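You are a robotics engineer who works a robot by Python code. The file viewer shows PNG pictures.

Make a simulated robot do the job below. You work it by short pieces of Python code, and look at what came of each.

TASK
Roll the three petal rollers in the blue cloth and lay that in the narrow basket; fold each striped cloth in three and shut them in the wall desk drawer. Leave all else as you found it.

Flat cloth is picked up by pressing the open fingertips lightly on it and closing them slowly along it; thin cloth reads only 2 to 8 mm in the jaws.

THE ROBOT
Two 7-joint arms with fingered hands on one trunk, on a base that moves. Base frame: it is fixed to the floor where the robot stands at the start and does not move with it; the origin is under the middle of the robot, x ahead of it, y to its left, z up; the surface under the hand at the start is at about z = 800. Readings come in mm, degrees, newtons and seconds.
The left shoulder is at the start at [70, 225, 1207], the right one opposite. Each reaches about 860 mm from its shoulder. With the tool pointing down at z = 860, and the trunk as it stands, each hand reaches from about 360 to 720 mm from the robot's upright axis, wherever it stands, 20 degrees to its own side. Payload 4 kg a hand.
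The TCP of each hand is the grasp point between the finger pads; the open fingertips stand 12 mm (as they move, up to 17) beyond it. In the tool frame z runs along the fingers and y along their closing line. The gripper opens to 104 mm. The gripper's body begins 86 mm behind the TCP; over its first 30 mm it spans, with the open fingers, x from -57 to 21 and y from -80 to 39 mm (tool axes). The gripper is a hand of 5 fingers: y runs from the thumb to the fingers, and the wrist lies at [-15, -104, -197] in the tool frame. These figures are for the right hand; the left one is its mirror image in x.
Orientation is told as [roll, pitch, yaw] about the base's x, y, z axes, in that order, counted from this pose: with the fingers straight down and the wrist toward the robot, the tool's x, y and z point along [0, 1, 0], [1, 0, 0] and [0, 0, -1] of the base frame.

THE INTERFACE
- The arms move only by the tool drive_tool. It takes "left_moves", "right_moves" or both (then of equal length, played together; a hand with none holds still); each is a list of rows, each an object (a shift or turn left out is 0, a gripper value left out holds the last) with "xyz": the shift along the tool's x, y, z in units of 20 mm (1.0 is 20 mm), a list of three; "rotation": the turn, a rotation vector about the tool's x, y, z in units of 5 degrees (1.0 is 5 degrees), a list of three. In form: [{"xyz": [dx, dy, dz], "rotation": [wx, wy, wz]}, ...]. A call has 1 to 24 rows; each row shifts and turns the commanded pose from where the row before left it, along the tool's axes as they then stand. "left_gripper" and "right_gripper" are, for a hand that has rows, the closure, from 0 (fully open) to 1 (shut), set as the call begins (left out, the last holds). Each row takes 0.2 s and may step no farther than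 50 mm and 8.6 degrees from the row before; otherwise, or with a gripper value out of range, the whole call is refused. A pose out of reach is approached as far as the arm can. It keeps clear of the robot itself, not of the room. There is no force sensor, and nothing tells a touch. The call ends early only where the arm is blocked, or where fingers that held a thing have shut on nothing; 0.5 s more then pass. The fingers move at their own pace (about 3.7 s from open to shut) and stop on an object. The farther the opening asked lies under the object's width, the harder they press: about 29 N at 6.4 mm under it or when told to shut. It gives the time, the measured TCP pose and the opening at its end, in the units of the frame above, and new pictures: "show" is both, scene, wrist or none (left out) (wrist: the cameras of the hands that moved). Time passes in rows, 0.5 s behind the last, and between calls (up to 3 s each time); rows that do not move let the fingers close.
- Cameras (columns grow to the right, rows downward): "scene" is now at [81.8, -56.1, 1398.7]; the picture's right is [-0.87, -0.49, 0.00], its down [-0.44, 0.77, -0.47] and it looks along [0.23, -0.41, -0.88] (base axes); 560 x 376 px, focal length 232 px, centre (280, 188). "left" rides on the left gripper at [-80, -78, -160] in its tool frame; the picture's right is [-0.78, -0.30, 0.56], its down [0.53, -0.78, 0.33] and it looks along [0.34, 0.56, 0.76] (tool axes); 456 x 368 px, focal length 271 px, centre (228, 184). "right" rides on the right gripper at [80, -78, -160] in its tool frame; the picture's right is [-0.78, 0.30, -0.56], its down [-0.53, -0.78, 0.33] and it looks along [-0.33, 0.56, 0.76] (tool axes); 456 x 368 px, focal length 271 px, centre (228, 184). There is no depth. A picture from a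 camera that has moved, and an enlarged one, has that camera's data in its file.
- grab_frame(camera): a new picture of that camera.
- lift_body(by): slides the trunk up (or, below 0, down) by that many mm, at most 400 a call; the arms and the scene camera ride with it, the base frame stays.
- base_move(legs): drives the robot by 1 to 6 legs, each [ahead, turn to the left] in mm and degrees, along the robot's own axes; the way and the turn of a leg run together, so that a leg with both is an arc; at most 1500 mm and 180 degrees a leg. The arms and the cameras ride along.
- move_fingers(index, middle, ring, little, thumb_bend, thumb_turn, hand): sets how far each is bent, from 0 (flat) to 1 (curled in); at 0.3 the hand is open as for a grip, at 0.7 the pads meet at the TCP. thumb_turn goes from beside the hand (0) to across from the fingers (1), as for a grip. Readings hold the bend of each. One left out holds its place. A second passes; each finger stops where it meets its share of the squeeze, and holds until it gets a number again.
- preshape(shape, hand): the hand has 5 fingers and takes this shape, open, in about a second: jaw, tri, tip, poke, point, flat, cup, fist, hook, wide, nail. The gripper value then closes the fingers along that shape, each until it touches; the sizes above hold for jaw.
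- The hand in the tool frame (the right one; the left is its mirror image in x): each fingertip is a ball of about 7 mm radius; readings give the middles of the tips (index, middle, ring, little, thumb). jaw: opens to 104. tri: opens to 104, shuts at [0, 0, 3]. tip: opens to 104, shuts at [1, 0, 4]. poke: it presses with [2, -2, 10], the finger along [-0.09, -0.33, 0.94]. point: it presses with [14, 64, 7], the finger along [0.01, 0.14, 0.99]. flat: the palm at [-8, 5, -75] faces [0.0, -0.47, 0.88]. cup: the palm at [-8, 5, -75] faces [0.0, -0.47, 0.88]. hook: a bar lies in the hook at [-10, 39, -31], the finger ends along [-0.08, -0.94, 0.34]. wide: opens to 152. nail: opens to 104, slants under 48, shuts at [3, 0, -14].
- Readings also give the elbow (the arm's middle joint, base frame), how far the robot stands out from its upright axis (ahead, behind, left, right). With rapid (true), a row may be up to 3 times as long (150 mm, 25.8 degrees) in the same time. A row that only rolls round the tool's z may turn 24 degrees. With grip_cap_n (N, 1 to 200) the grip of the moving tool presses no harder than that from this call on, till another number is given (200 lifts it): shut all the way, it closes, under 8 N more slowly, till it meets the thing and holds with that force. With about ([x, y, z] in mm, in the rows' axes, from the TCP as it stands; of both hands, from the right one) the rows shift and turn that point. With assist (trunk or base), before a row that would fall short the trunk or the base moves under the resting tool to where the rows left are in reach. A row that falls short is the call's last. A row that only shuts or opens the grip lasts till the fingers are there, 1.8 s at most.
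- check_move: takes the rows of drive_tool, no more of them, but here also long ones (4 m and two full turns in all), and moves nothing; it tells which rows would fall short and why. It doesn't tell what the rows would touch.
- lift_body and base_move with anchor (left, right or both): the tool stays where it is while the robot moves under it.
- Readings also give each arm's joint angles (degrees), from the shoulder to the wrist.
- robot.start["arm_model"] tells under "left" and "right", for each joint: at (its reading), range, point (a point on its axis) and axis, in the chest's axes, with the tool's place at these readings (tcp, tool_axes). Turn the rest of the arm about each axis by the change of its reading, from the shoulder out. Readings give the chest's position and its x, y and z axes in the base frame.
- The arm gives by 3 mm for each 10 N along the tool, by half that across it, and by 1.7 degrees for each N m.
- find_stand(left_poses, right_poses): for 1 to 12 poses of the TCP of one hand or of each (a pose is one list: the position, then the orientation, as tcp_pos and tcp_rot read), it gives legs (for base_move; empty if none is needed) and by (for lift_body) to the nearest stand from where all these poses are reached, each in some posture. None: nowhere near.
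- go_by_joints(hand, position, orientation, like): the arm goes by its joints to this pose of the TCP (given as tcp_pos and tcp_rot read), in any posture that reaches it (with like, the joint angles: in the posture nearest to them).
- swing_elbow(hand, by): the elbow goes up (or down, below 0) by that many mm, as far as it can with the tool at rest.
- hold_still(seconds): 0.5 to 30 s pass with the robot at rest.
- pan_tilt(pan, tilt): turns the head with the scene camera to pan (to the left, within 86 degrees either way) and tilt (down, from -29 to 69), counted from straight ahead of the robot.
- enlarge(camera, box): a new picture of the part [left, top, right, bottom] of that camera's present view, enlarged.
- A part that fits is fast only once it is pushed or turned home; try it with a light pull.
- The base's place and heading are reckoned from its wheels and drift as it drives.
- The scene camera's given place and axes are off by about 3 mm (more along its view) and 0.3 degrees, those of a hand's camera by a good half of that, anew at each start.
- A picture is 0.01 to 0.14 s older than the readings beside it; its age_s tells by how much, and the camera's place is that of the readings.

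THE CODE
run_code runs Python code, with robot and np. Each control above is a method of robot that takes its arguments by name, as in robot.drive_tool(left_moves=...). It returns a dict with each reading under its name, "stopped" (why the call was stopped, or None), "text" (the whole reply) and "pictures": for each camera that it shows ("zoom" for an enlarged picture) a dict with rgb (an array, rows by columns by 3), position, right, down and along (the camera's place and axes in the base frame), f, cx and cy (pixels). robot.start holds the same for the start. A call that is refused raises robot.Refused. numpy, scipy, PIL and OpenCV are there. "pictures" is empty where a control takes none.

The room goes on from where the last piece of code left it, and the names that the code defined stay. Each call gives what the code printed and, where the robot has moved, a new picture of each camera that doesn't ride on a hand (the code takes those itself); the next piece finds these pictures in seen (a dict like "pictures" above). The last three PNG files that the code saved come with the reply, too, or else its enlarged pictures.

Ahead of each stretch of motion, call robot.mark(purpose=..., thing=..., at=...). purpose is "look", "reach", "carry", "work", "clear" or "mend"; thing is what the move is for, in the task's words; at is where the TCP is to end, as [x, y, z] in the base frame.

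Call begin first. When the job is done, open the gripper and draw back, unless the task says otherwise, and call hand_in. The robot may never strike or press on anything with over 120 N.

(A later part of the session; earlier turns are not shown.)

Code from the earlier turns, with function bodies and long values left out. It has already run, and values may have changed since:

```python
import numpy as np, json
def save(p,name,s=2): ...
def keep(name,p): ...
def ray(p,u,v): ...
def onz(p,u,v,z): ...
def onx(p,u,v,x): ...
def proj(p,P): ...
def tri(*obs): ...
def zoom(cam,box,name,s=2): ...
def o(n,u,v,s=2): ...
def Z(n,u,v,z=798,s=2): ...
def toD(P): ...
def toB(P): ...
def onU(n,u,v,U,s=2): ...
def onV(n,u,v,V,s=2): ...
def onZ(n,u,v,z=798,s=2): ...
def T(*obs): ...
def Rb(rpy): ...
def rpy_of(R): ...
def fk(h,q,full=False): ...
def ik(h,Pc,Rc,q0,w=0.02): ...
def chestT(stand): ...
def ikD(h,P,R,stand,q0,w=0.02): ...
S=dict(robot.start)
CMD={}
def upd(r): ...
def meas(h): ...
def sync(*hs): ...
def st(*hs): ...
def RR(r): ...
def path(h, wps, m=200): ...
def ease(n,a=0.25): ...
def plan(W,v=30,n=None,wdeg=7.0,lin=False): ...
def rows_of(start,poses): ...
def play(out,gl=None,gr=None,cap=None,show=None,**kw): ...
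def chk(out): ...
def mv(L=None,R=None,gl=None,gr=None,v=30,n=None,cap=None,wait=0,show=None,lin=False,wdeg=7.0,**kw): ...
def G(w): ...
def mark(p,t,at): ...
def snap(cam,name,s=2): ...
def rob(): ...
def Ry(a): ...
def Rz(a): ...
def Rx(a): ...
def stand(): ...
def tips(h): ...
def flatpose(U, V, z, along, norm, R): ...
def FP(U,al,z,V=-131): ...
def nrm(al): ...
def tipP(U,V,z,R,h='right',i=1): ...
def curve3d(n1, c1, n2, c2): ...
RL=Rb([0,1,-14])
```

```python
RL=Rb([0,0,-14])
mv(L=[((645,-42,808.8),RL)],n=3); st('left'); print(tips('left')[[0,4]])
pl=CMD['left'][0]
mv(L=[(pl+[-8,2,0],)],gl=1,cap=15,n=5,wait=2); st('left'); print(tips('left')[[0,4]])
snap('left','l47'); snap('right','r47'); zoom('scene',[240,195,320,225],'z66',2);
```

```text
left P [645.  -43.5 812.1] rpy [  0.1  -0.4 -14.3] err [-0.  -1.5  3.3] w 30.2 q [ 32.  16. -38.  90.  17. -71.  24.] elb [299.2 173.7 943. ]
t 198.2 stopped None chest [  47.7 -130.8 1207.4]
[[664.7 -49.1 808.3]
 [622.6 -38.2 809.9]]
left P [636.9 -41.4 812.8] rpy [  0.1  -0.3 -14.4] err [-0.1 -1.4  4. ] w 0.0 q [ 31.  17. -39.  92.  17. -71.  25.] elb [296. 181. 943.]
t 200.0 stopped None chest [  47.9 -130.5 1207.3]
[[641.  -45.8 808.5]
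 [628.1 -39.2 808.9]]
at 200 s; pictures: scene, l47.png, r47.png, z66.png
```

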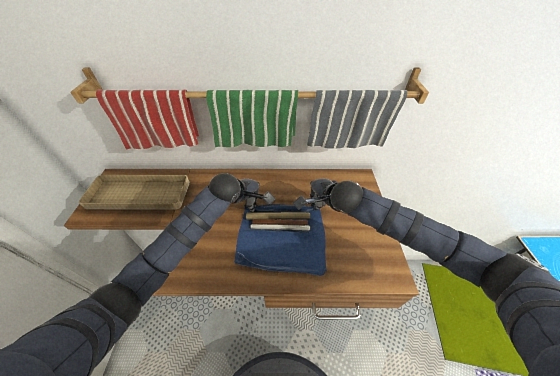

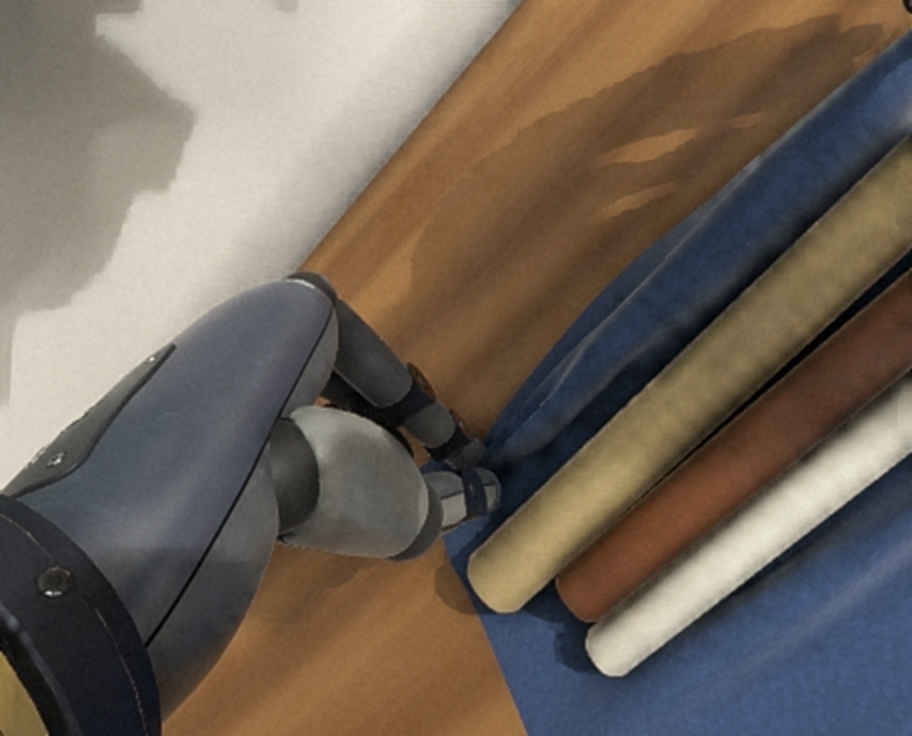

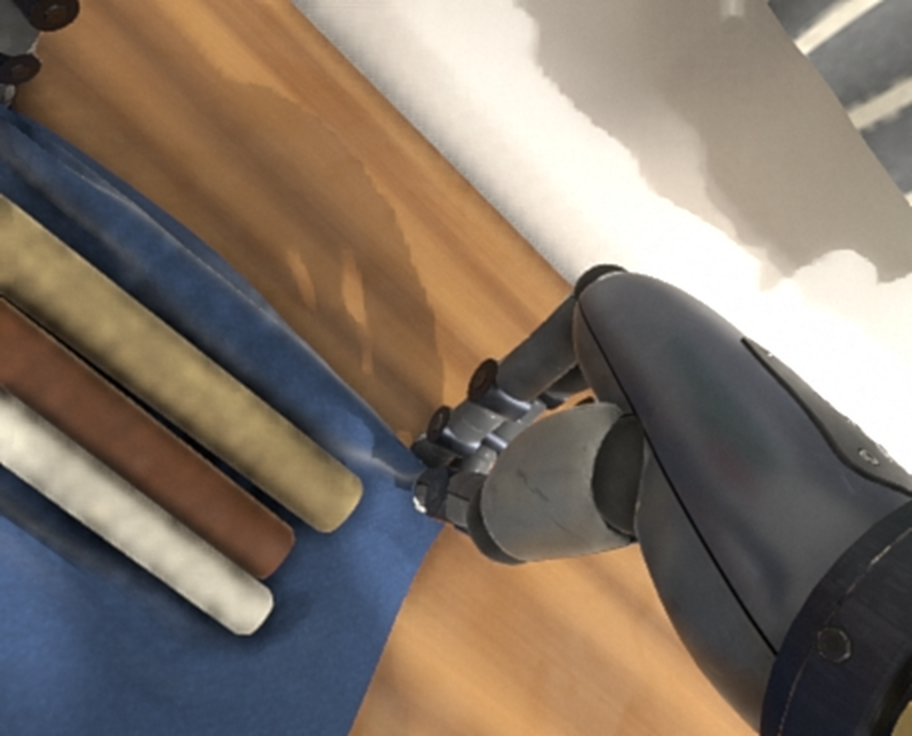

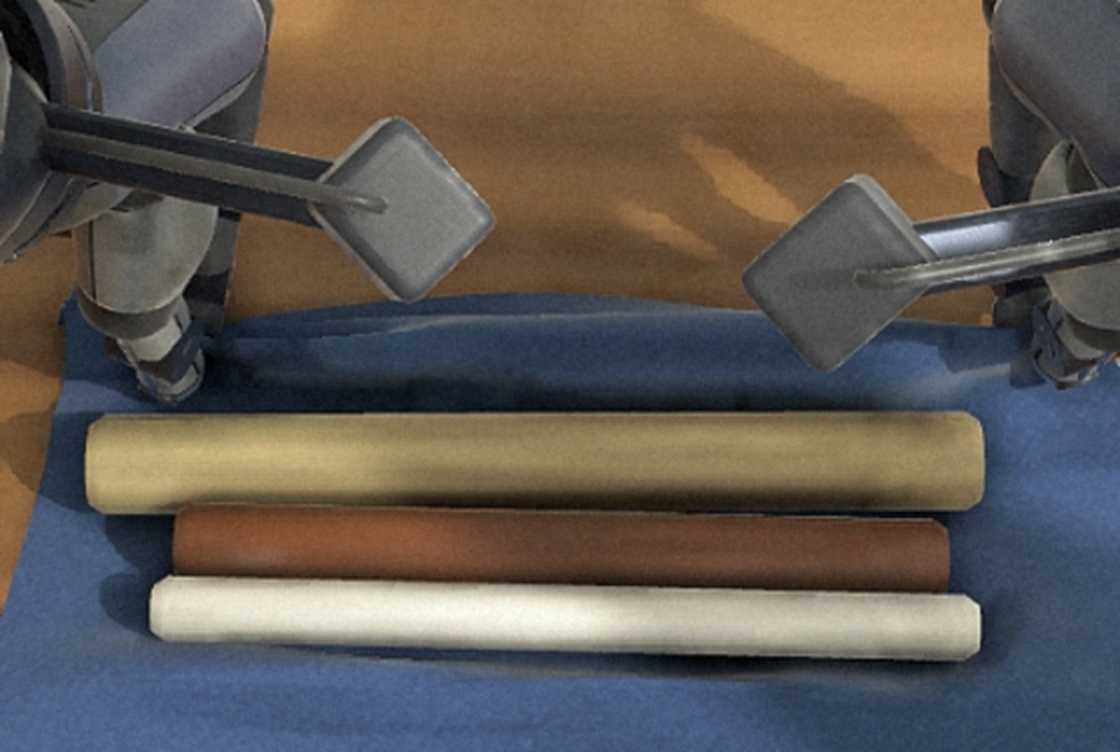

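```python
mark('work','blue cloth: far edge over the rollers',(626,-40,835))
mv(L=[((635,-40,820),),((626,-40,835),Rb([0,-6,-14]))],v=9); st('left'); print(tips('left')[[0,4]])
snap('left','l48'); snap('right','r48'); zoom('scene',[215,170,345,260],'z67',2);
```

```text
left P [624.9 -40.7 835.7] rpy [  0.   -6.1 -14.3] err [-1.1 -0.7  0.7] w 0.0 q [ 28.  20. -38. 100.  14. -70.  28.] elb [277.4 195.7 936. ]
t 201.6 stopped None chest [  48.6 -130.8 1207.3]
[[628.4 -44.1 832.1]
 [616.5 -38.5 830.9]]
at 202 s; pictures: scene, l48.png, r48.png, z67.png
```

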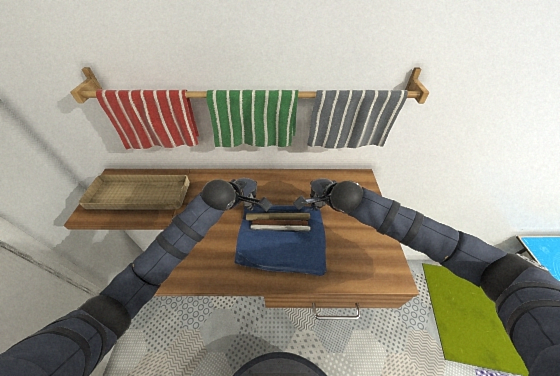

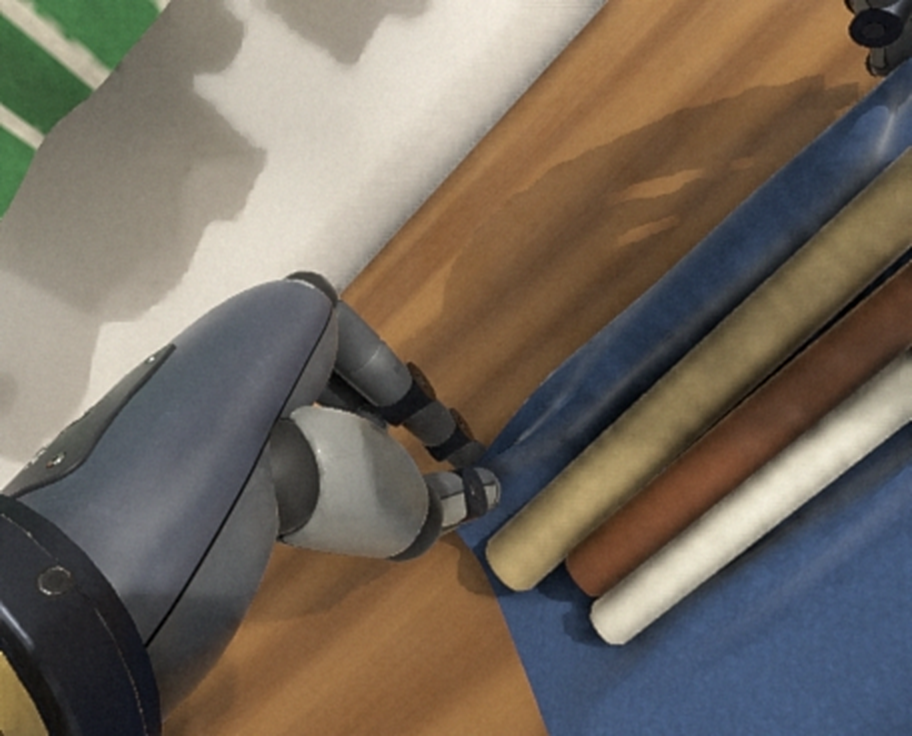

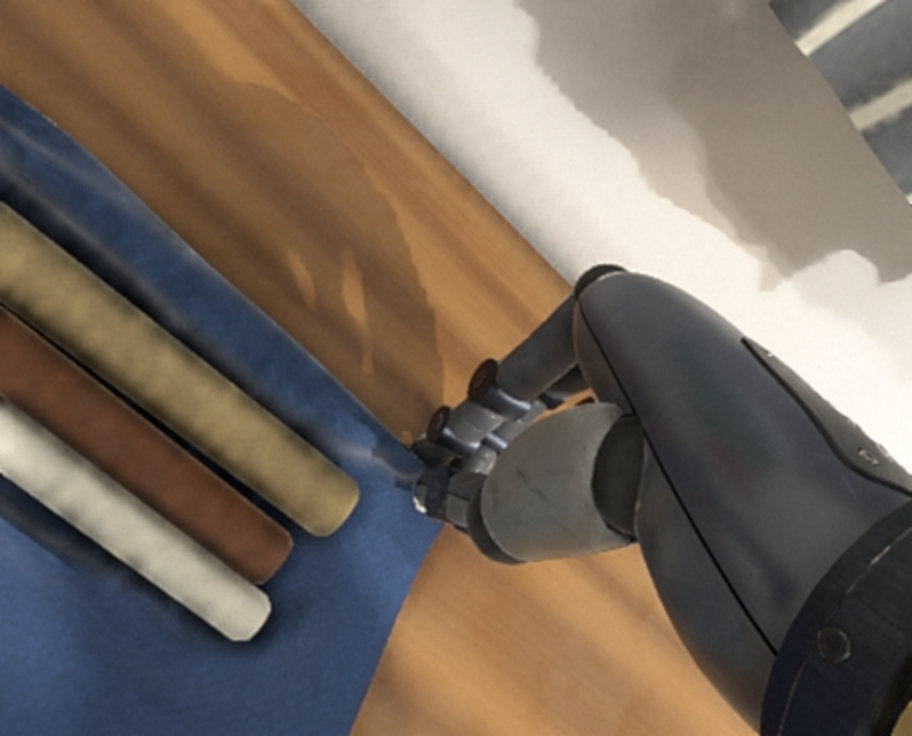

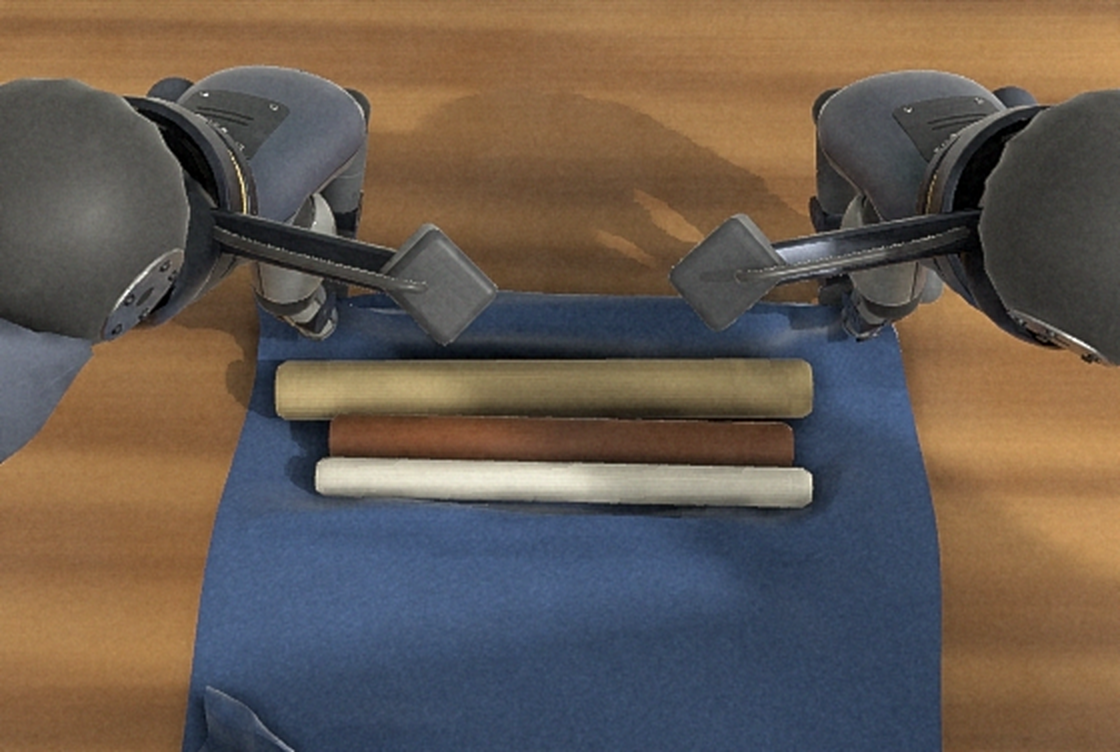

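```python
out=plan({'left':[((610,-40,843),Rb([0,-14,-14])),((590,-40,843),Rb([0,-26,-14])),((569,-40,837),Rb([0,-38,-14]))],
          'right':[((610,-241,843),Rb([0,-14,10])),((590,-241,843),Rb([0,-26,10])),((569,-241,837),Rb([0,-38,10]))]},v=10,wdeg=5)
c=chk(out); print(c['text'][:200])
if 'would fall short' not in c['text']:
    mark('work','blue cloth: far edge over the rollers',(569,-241,837)); play(out); st()
snap('left','l49'); snap('right','r49'); zoom('scene',[215,180,345,270],'z68',2);
```

```text
every row is in reach
left fingertips at the last pose, as now bent (base frame): [[506.0, -274.0, 837.0], [478.0, -238.0, 882.0], [484.0, -222.0, 886.0], [488.0, -210.0, 889.0], [498.0, -266.0, 829.0
left P [568.  -40.7 836.9] rpy [  0.5 -38.1 -14.7] err [-1.  -0.7 -0.1] w 0.0 q [ -2.  21. -32. 113. -26. -33.  43.] elb [122.8 203.6 895. ]
right P [ 568.  -240.9  837. ] rpy [  0.1 -38.   10.3] err [-1.   0.1  0. ] w 0.0 q [ 19.  41. -62. 114. -38. -52.  82.] elb [ 213.6 -558.4  963. ]
t 204.0 stopped None chest [  48.6 -130.7 1207. ]
at 205 s; pictures: scene, l49.png, r49.png, z68.png
```

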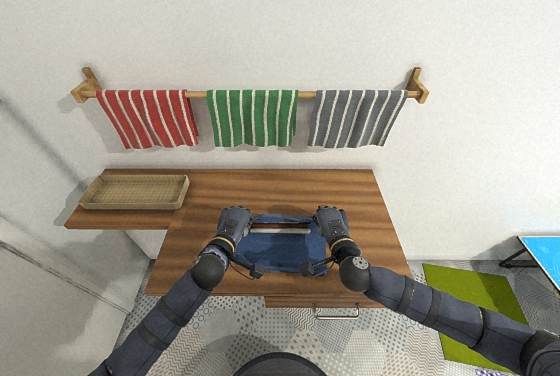

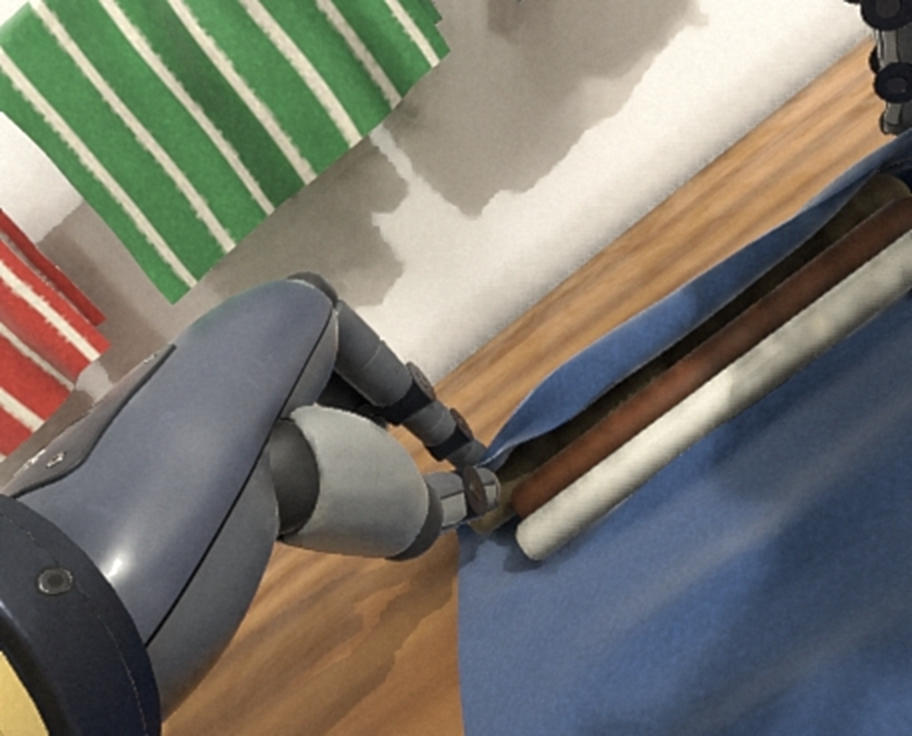

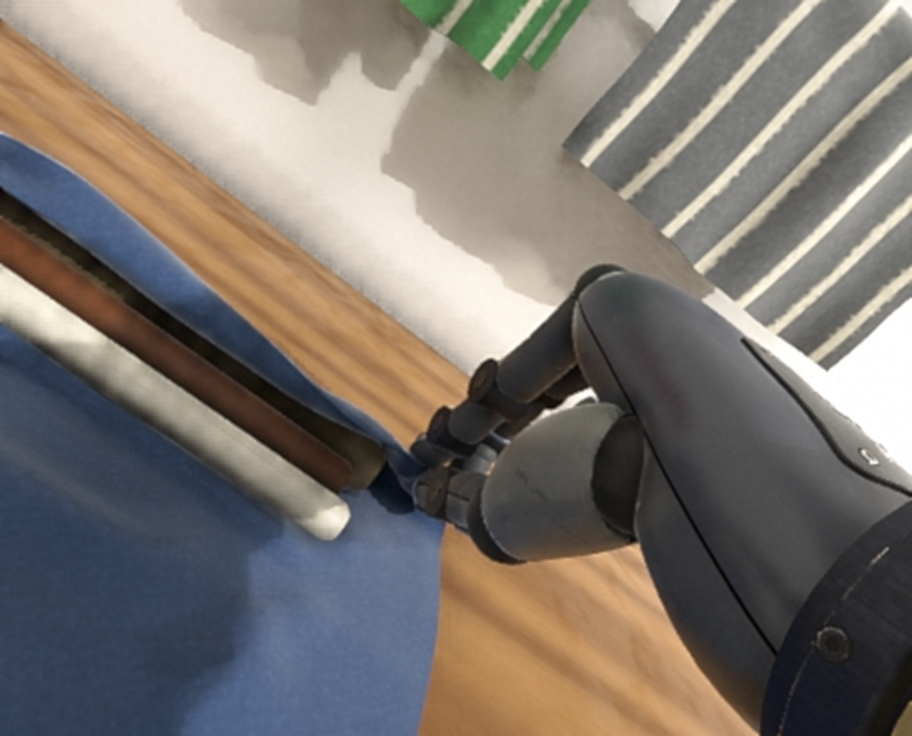

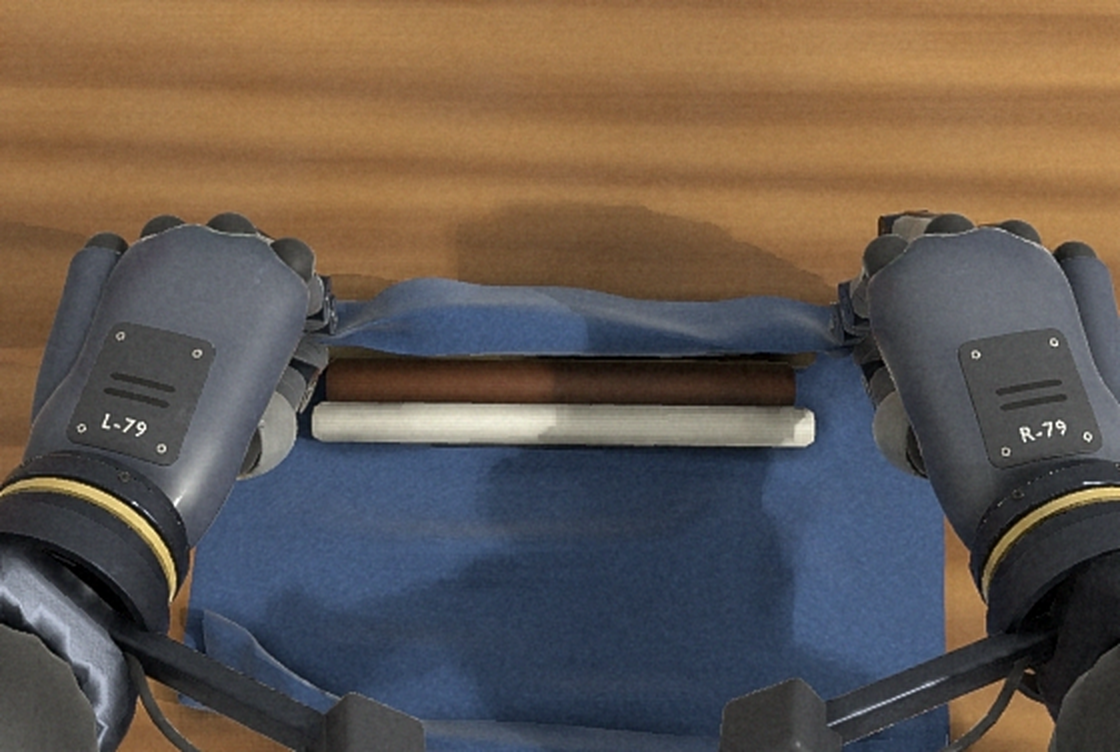

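```python
mv(L=[((561,-40,837),)],R=[((561,-241,836),)],n=2)
mark('clear','blue cloth',(570,-241,845))
yl,yr=CMD['left'][1][:,1],CMD['right'][1][:,1]
mv(L=[(CMD['left'][0]+yl*12,)],R=[(CMD['right'][0]+yr*12,)],gl=G(26),gr=G(26),n=5); st()
snap('left','l50'); snap('right','r50'); zoom('scene',[215,180,345,270],'z69',2);
```

```text
left P [569.7 -43.7 844.3] rpy [  0.  -38.2 -14.3] err [-0.5 -1.4 -0.1] w 27.8 q [ -1.  22. -32. 114. -25. -35.  44.] elb [128.3 206.  896. ]
right P [ 570.3 -239.7  843.3] rpy [  0.2 -37.9  10.3] err [-0.  -0.3 -0.1] w 27.0 q [ 20.  41. -61. 115. -37. -52.  81.] elb [ 215.4 -557.6  964. ]
t 210.1 stopped None chest [  48.5 -130.7 1206.7]
at 211 s; pictures: scene, l50.png, r50.png, z69.png
```

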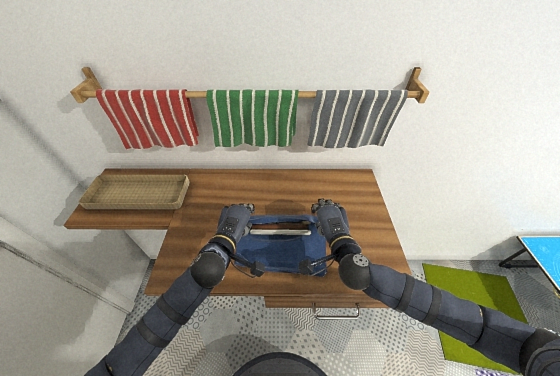

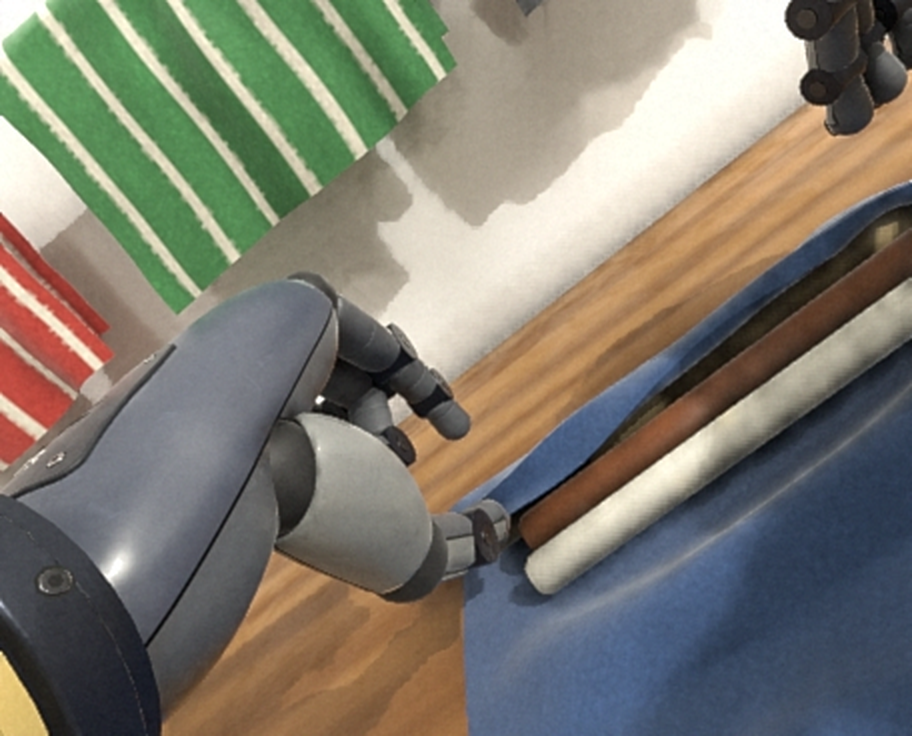

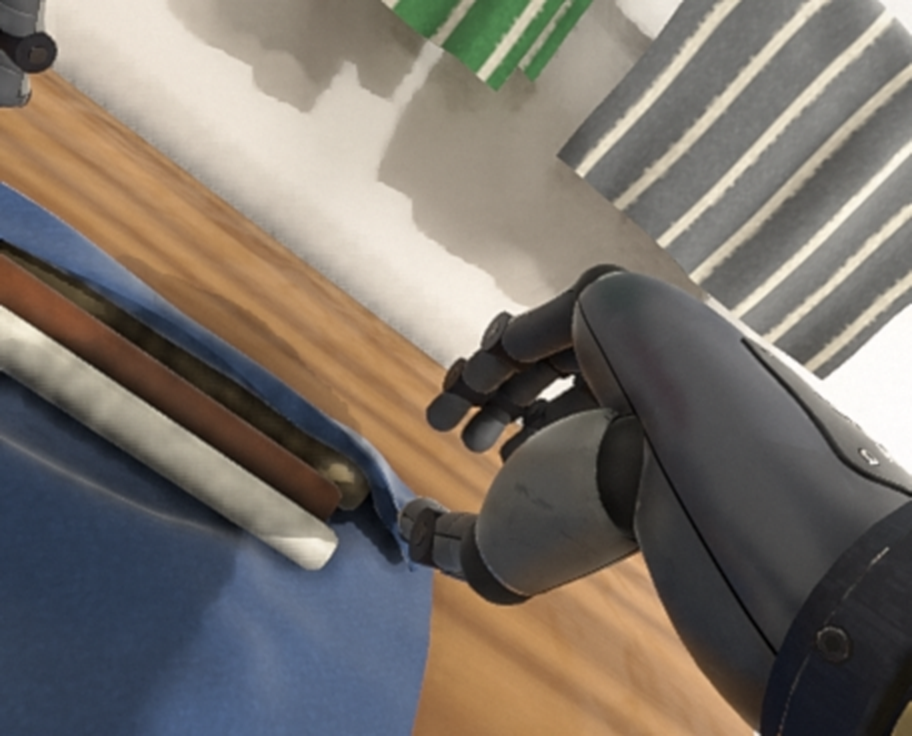

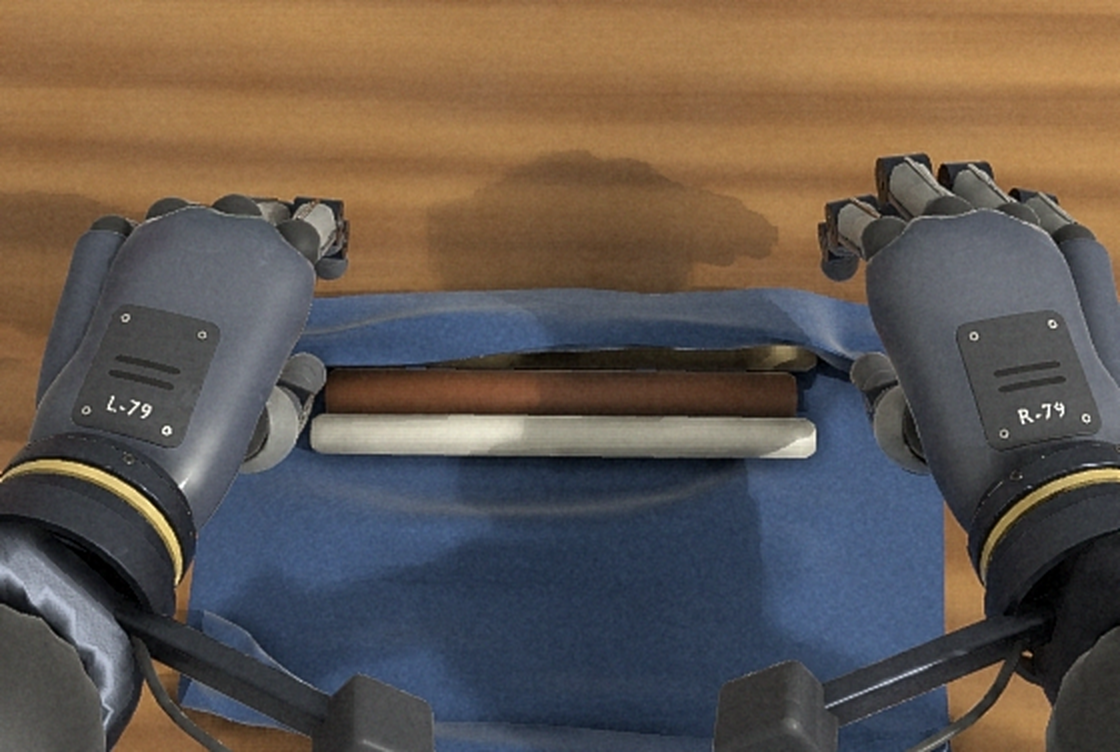

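```python
zoom('left',[220,80,456,310],'z70',2);zoom('right',[0,80,240,300],'z71',2);zoom('scene',[245,205,320,240],'z72',2);
for b in curve3d('l50',[(520,460),(580,408),(640,368),(720,310),(800,250),(870,200)],'z69',[(300,298),(400,293),(480,290),(560,288),(640,293),(720,292),(800,290),(860,305)]): print('top silhouette',b)
for b in curve3d('l50',[(540,500),(600,448),(660,392),(740,325),(820,260),(880,215)],'z69',[(320,366),(400,365),(460,360),(540,350),(620,345),(720,345),(800,347),(850,365)]): print('apex',b)
print(onZ('z69',312,435,808),onZ('z69',816,440,808),onZ('z69',328,393,810),onZ('z69',795,394,810))
```

```text
top silhouette (array([597.7, -57. , 820.5]), [0.2, 0.2])
top silhouette (array([598.1, -89.6, 822.5]), [0.3, 0.3])
top silhouette (array([ 602.1, -118.9,  818.5]), [0.3, 0.3])
top silhouette (array([ 600.4, -157.1,  818.4]), [0.1, 0.1])
top silhouette (array([ 601.5, -195.2,  817.7]), [0.1, 0.1])
top silhouette (array([ 600.6, -226.5,  817. ]), [0.1, 0.1])
apex (array([568.2, -57. , 817.9]), [0.1, 0.1])
apex (array([568.5, -85.2, 820. ]), [0.1, 0.1])
apex (array([ 571.5, -114.2,  821.7]), [0.2, 0.1])
apex (array([ 574.2, -150.3,  822.5]), [0.2, 0.2])
apex (array([ 572.6, -183.3,  824.9]), [0.4, 0.3])
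apex (array([ 572.5, -207.3,  824.7]), [0.1, 0.1])
[545.1 -39.8 808. ] [ 543.6 -221.1  808. ] [561.5 -44.4 810. ] [ 561.6 -214.8  810. ]
at 211 s; pictures: z70.png, z71.png, z72.png
```

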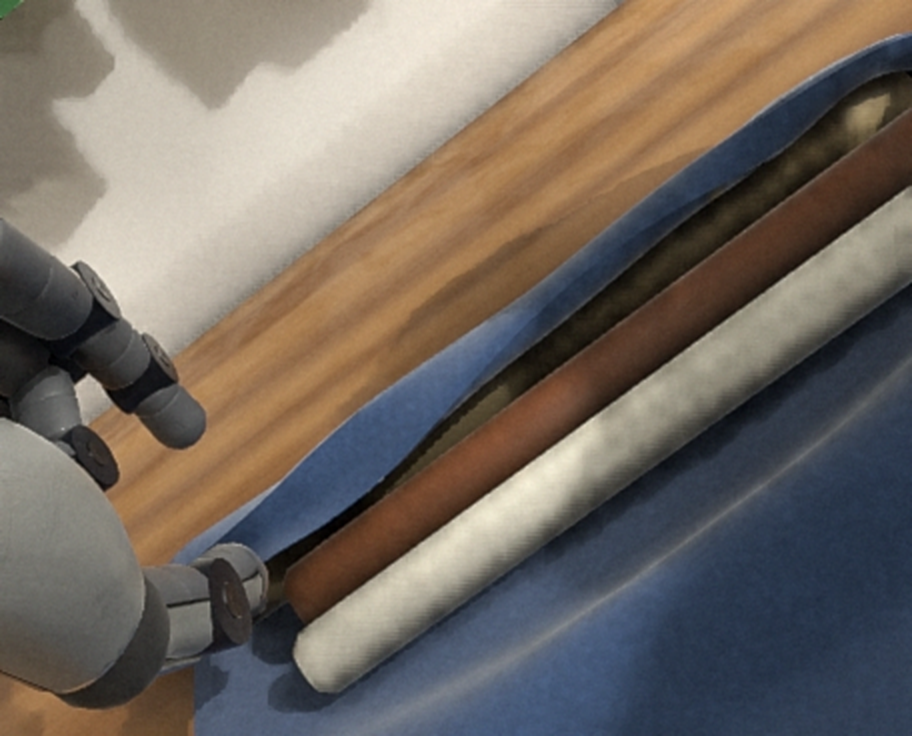

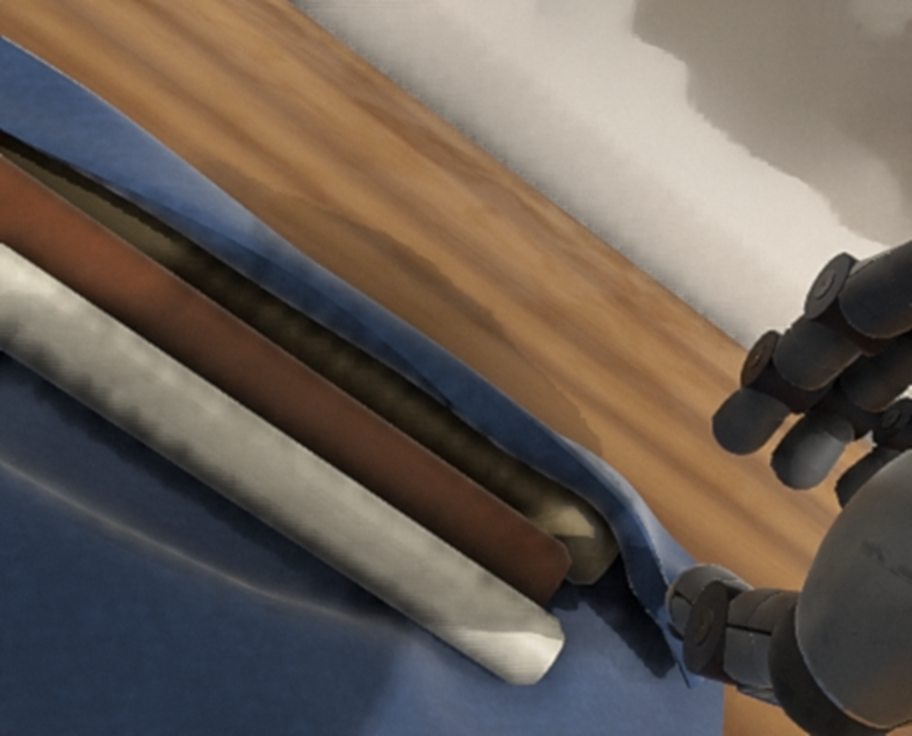

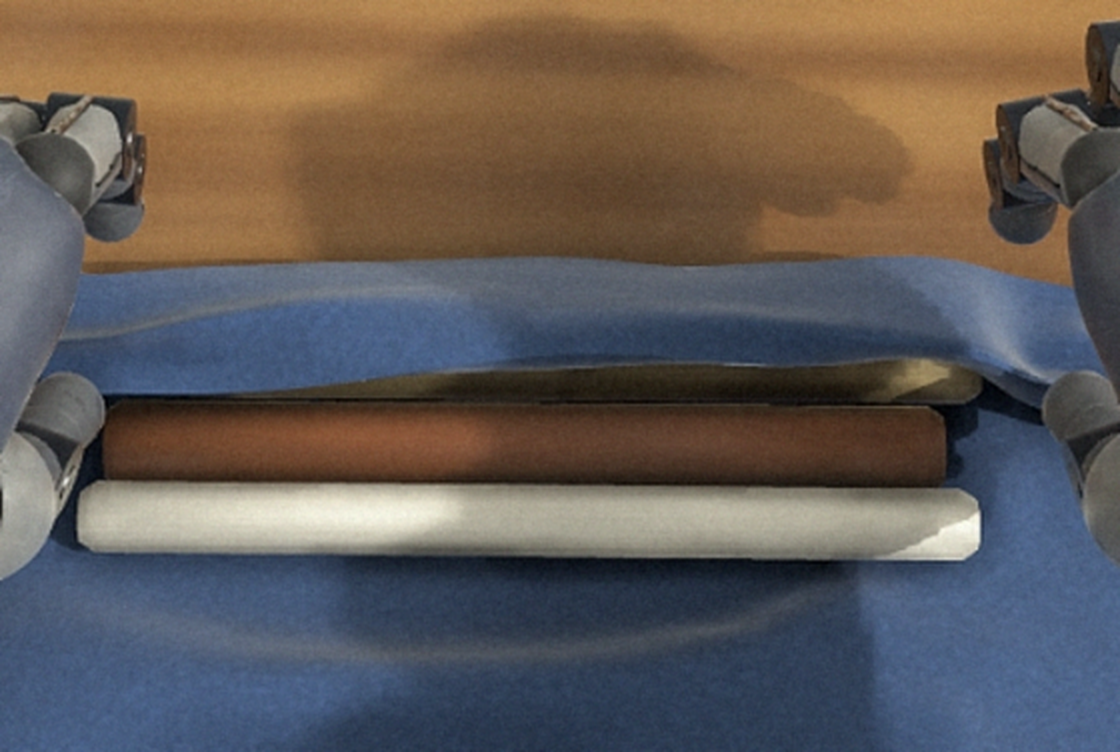

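```python
RL=Rx(-17)@Rb([0,25,0]);RRt=Rx(17)@Rb([0,25,0])
IDX=np.array([0,35,3.5])
def IP(U,V,z,R,t=None): return np.array([U,V,z],float)-R@(IDX if t is None else t)
mark('reach','hem of the blue cloth',IP(614,-195,812,RRt))
out=plan({'left':[((566,-40,866),Rb([0,-34,-12])),((590,-45,890),Rx(-10)@Rb([0,0,-6])),(IP(618,-65,862,RL),RL)],
          'right':[((566,-242,866),Rb([0,-34,8])),((590,-225,890),Rx(10)@Rb([0,0,4])),(IP(618,-195,862,RRt),RRt)]},v=26)
c=chk(out); print(c['text'][:200])
if 'would fall short' not in c['text']:
    play(out,gl=G(55),gr=G(100))
    upd(robot.preshape(shape='tip',hand='right'))
    mv(L=[(IP(617,-65,836,RL),RL)],R=[(IP(617,-195,836,RRt),RRt)],gr=G(55),n=8); st(); print(tips('left')[[0,4]],tips('right')[[0,4]])
snap('left','l51'); snap('right','r51'); zoom('scene',[215,180,345,270],'z73',2);
```

```text
every row is in reach
left fingertips at the last pose, as now bent (base frame): [[525.0, -304.0, 868.0], [535.0, -281.0, 920.0], [543.0, -265.0, 923.0], [550.0, -254.0, 926.0], [493.0, -284.0, 885.0
left P [586.6 -60.7 853.3] rpy [-18.3  23.4  -7.9] err [-0.2 -0.9  0.1] w 54.0 q [ 35.  13. -29.  89.  36. -94.  34.] elb [319.1 158.5 953. ]
right P [ 586.5 -201.   852.5] rpy [18.7 24.1  7.8] err [-0.3 -0.8 -0.7] w 54.0 q [ 48.  27. -53.  89.  55. -81.  48.] elb [ 351.8 -490.3 1014. ]
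t 216.4 stopped None chest [  48.5 -130.7 1206.8]
[[617.3 -66.2 836.1]
 [552.6 -57.1 865.7]] [[ 615.6 -195.8  835.4]
 [ 552.4 -205.   864.9]]
at 216 s; pictures: scene, l51.png, r51.png, z73.png
```

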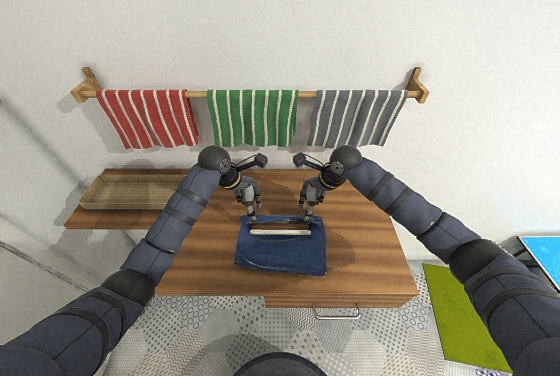

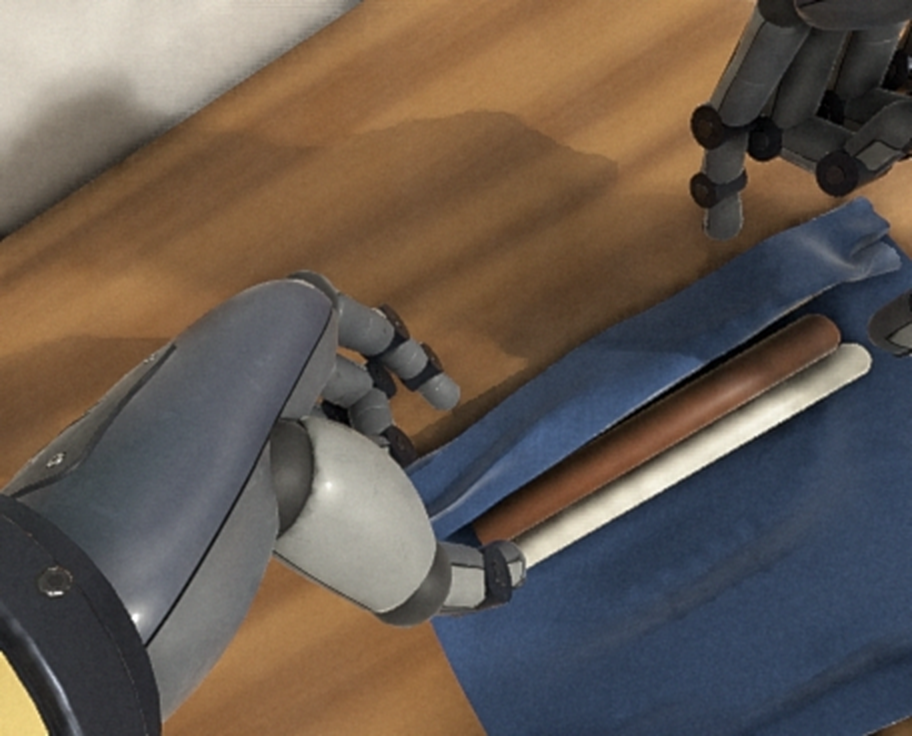

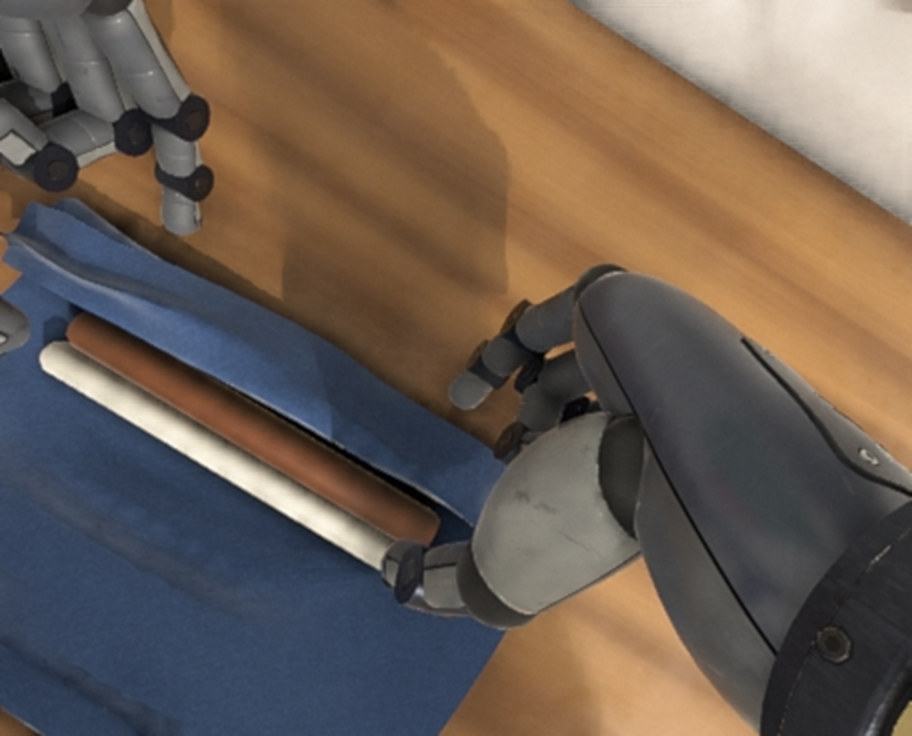

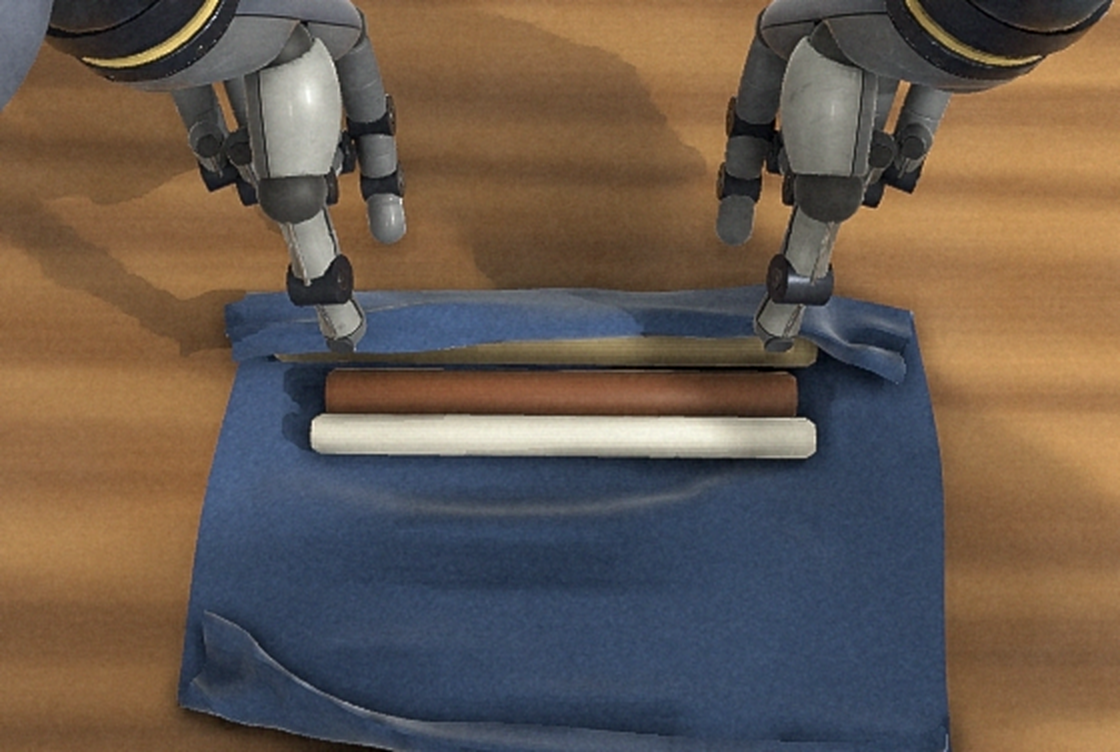

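```python
sil=[(250,294),(400,290),(480,289),(560,287),(640,290),(720,289),(800,290),(860,300)]
for b in curve3d('l51',[(460,435),(520,392),(580,347),(640,314),(700,280),(770,238)],'z73',sil): print('edge L',b)
for b in curve3d('r51',[(140,245),(220,288),(300,325),(370,372),(430,412),(490,450)],'z73',sil): print('edge R',b)
ap=[(250,360),(330,352),(420,350),(520,345),(620,337),(720,337),(810,335)]
for b in curve3d('l51',[(500,500),(600,437),(700,370),(780,320)],'z73',ap): print('apex L',b)
zoom('right',[0,80,160,220],'z74',2);zoom('left',[320,80,456,200],'z75',2);
```

```text
edge L (array([601.5, -60.4, 817.8]), [0.5, 0.7])
edge L (array([604.1, -92.2, 815.2]), [0.3, 0.3])
edge L (array([ 607.5, -124.1,  811.8]), [0.2, 0.1])
edge L (array([ 605.9, -152.2,  813. ]), [0.3, 0.3])
edge L (array([ 605.1, -180.5,  814. ]), [0.2, 0.2])
edge L (array([ 604.8, -213.5,  814.2]), [0.2, 0.1])
edge R (array([601.5, -51.8, 817.7]), [0.4, 0.4])
edge R (array([603.6, -87. , 815.9]), [0.2, 0.2])
edge R (array([ 608.4, -121.2,  810.3]), [0.2, 0.3])
edge R (array([ 606.5, -157.4,  811.7]), [0.1, 0.2])
edge R (array([ 604.8, -188.2,  814.7]), [0.2, 0.3])
edge R (array([ 604.1, -218.8,  815.3]), [0.1, 0.1])
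apex L (array([570.5, -62.2, 823.9]), [0.1, 0.1])
apex L (array([ 571.6, -108.7,  825.9]), [0.3, 0.4])
apex L (array([ 574. , -154.4,  828.3]), [0.3, 0.3])
apex L (array([ 574.7, -190.1,  827.6]), [0.2, 0.2])
at 216 s; pictures: z74.png, z75.png
```

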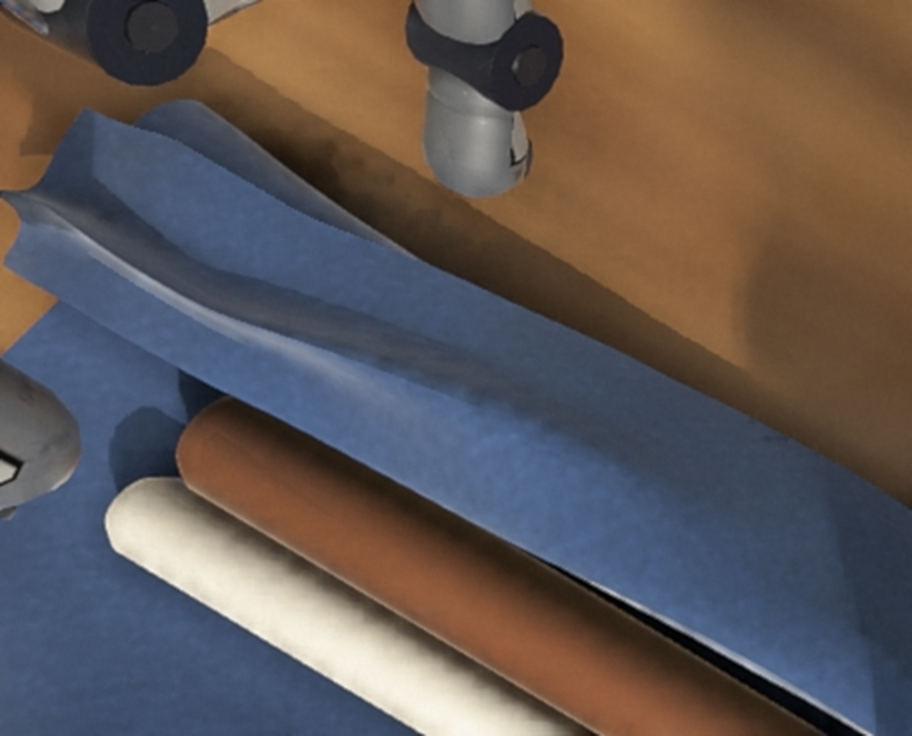

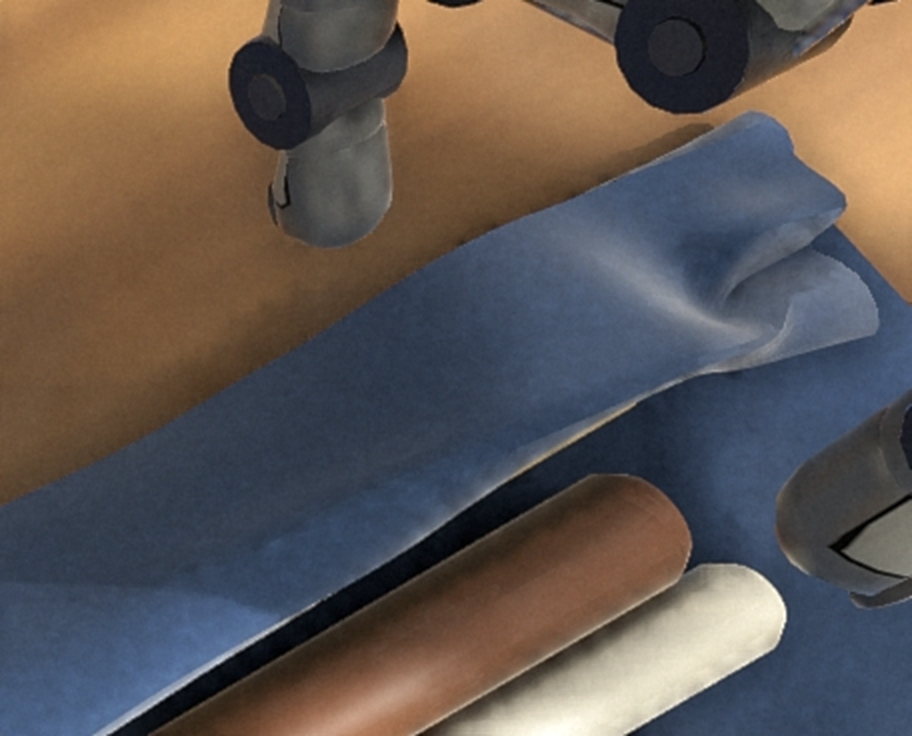

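```python
RL=Rx(-17)@Rb([0,32,0]);RRt=Rx(17)@Rb([0,32,0])
IDX=np.array([0,34.5,3.5])
mark('work','hem of the blue cloth: turn it over',IP(598,-200,829,RRt))
out=plan({'left':[(IP(617,-68,815,RL),RL),(IP(613,-68,808.3,RL),RL),(IP(601.5,-68,808.3,RL),RL),(IP(599.5,-68,816,RL),RL),(IP(597,-68,829,RL),RL)],
          'right':[(IP(619,-200,815,RRt),RRt),(IP(615,-200,808.3,RRt),RRt),(IP(602.5,-200,808.3,RRt),RRt),(IP(600.5,-200,816,RRt),RRt),(IP(598,-200,829,RRt),RRt)]},v=6,wdeg=4)
c=chk(out); print(len(out['left']),c['text'][:200])
if 'would fall short' not in c['text']: play(out); st(); print(tips('left')[[0,4]],tips('right')[[0,4]])
snap('left','l52'); snap('right','r52'); zoom('scene',[215,180,345,270],'z76',2);
```

```text
16 every row is in reach
left fingertips at the last pose, as now bent (base frame): [[517.0, -306.0, 828.0], [523.0, -278.0, 888.0], [531.0, -263.0, 891.0], [539.0, -252.0, 893.0], [467.0, -271.0, 865.0
left P [569.3 -62.3 849.6] rpy [-19.5  30.3 -10.5] err [-0.3 -0.6  0.3] w 54.3 q [ 38.  14. -32.  86.  43. -98.  36.] elb [329.7 164.3 962. ]
right P [ 570.7 -206.9  849.1] rpy [19.9 30.4 10.7] err [ 0.1 -0.7 -0.2] w 54.0 q [ 48.  26. -53.  86.  61. -85.  45.] elb [ 353.8 -487.2 1015. ]
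t 219.9 stopped None chest [  48.5 -130.7 1206.2]
[[597.4 -68.9 828.8]
 [537.2 -57.6 866.1]] [[ 597.5 -200.4  828.9]
 [ 538.3 -212.2  865.2]]
at 220 s; pictures: scene, l52.png, r52.png, z76.png
```

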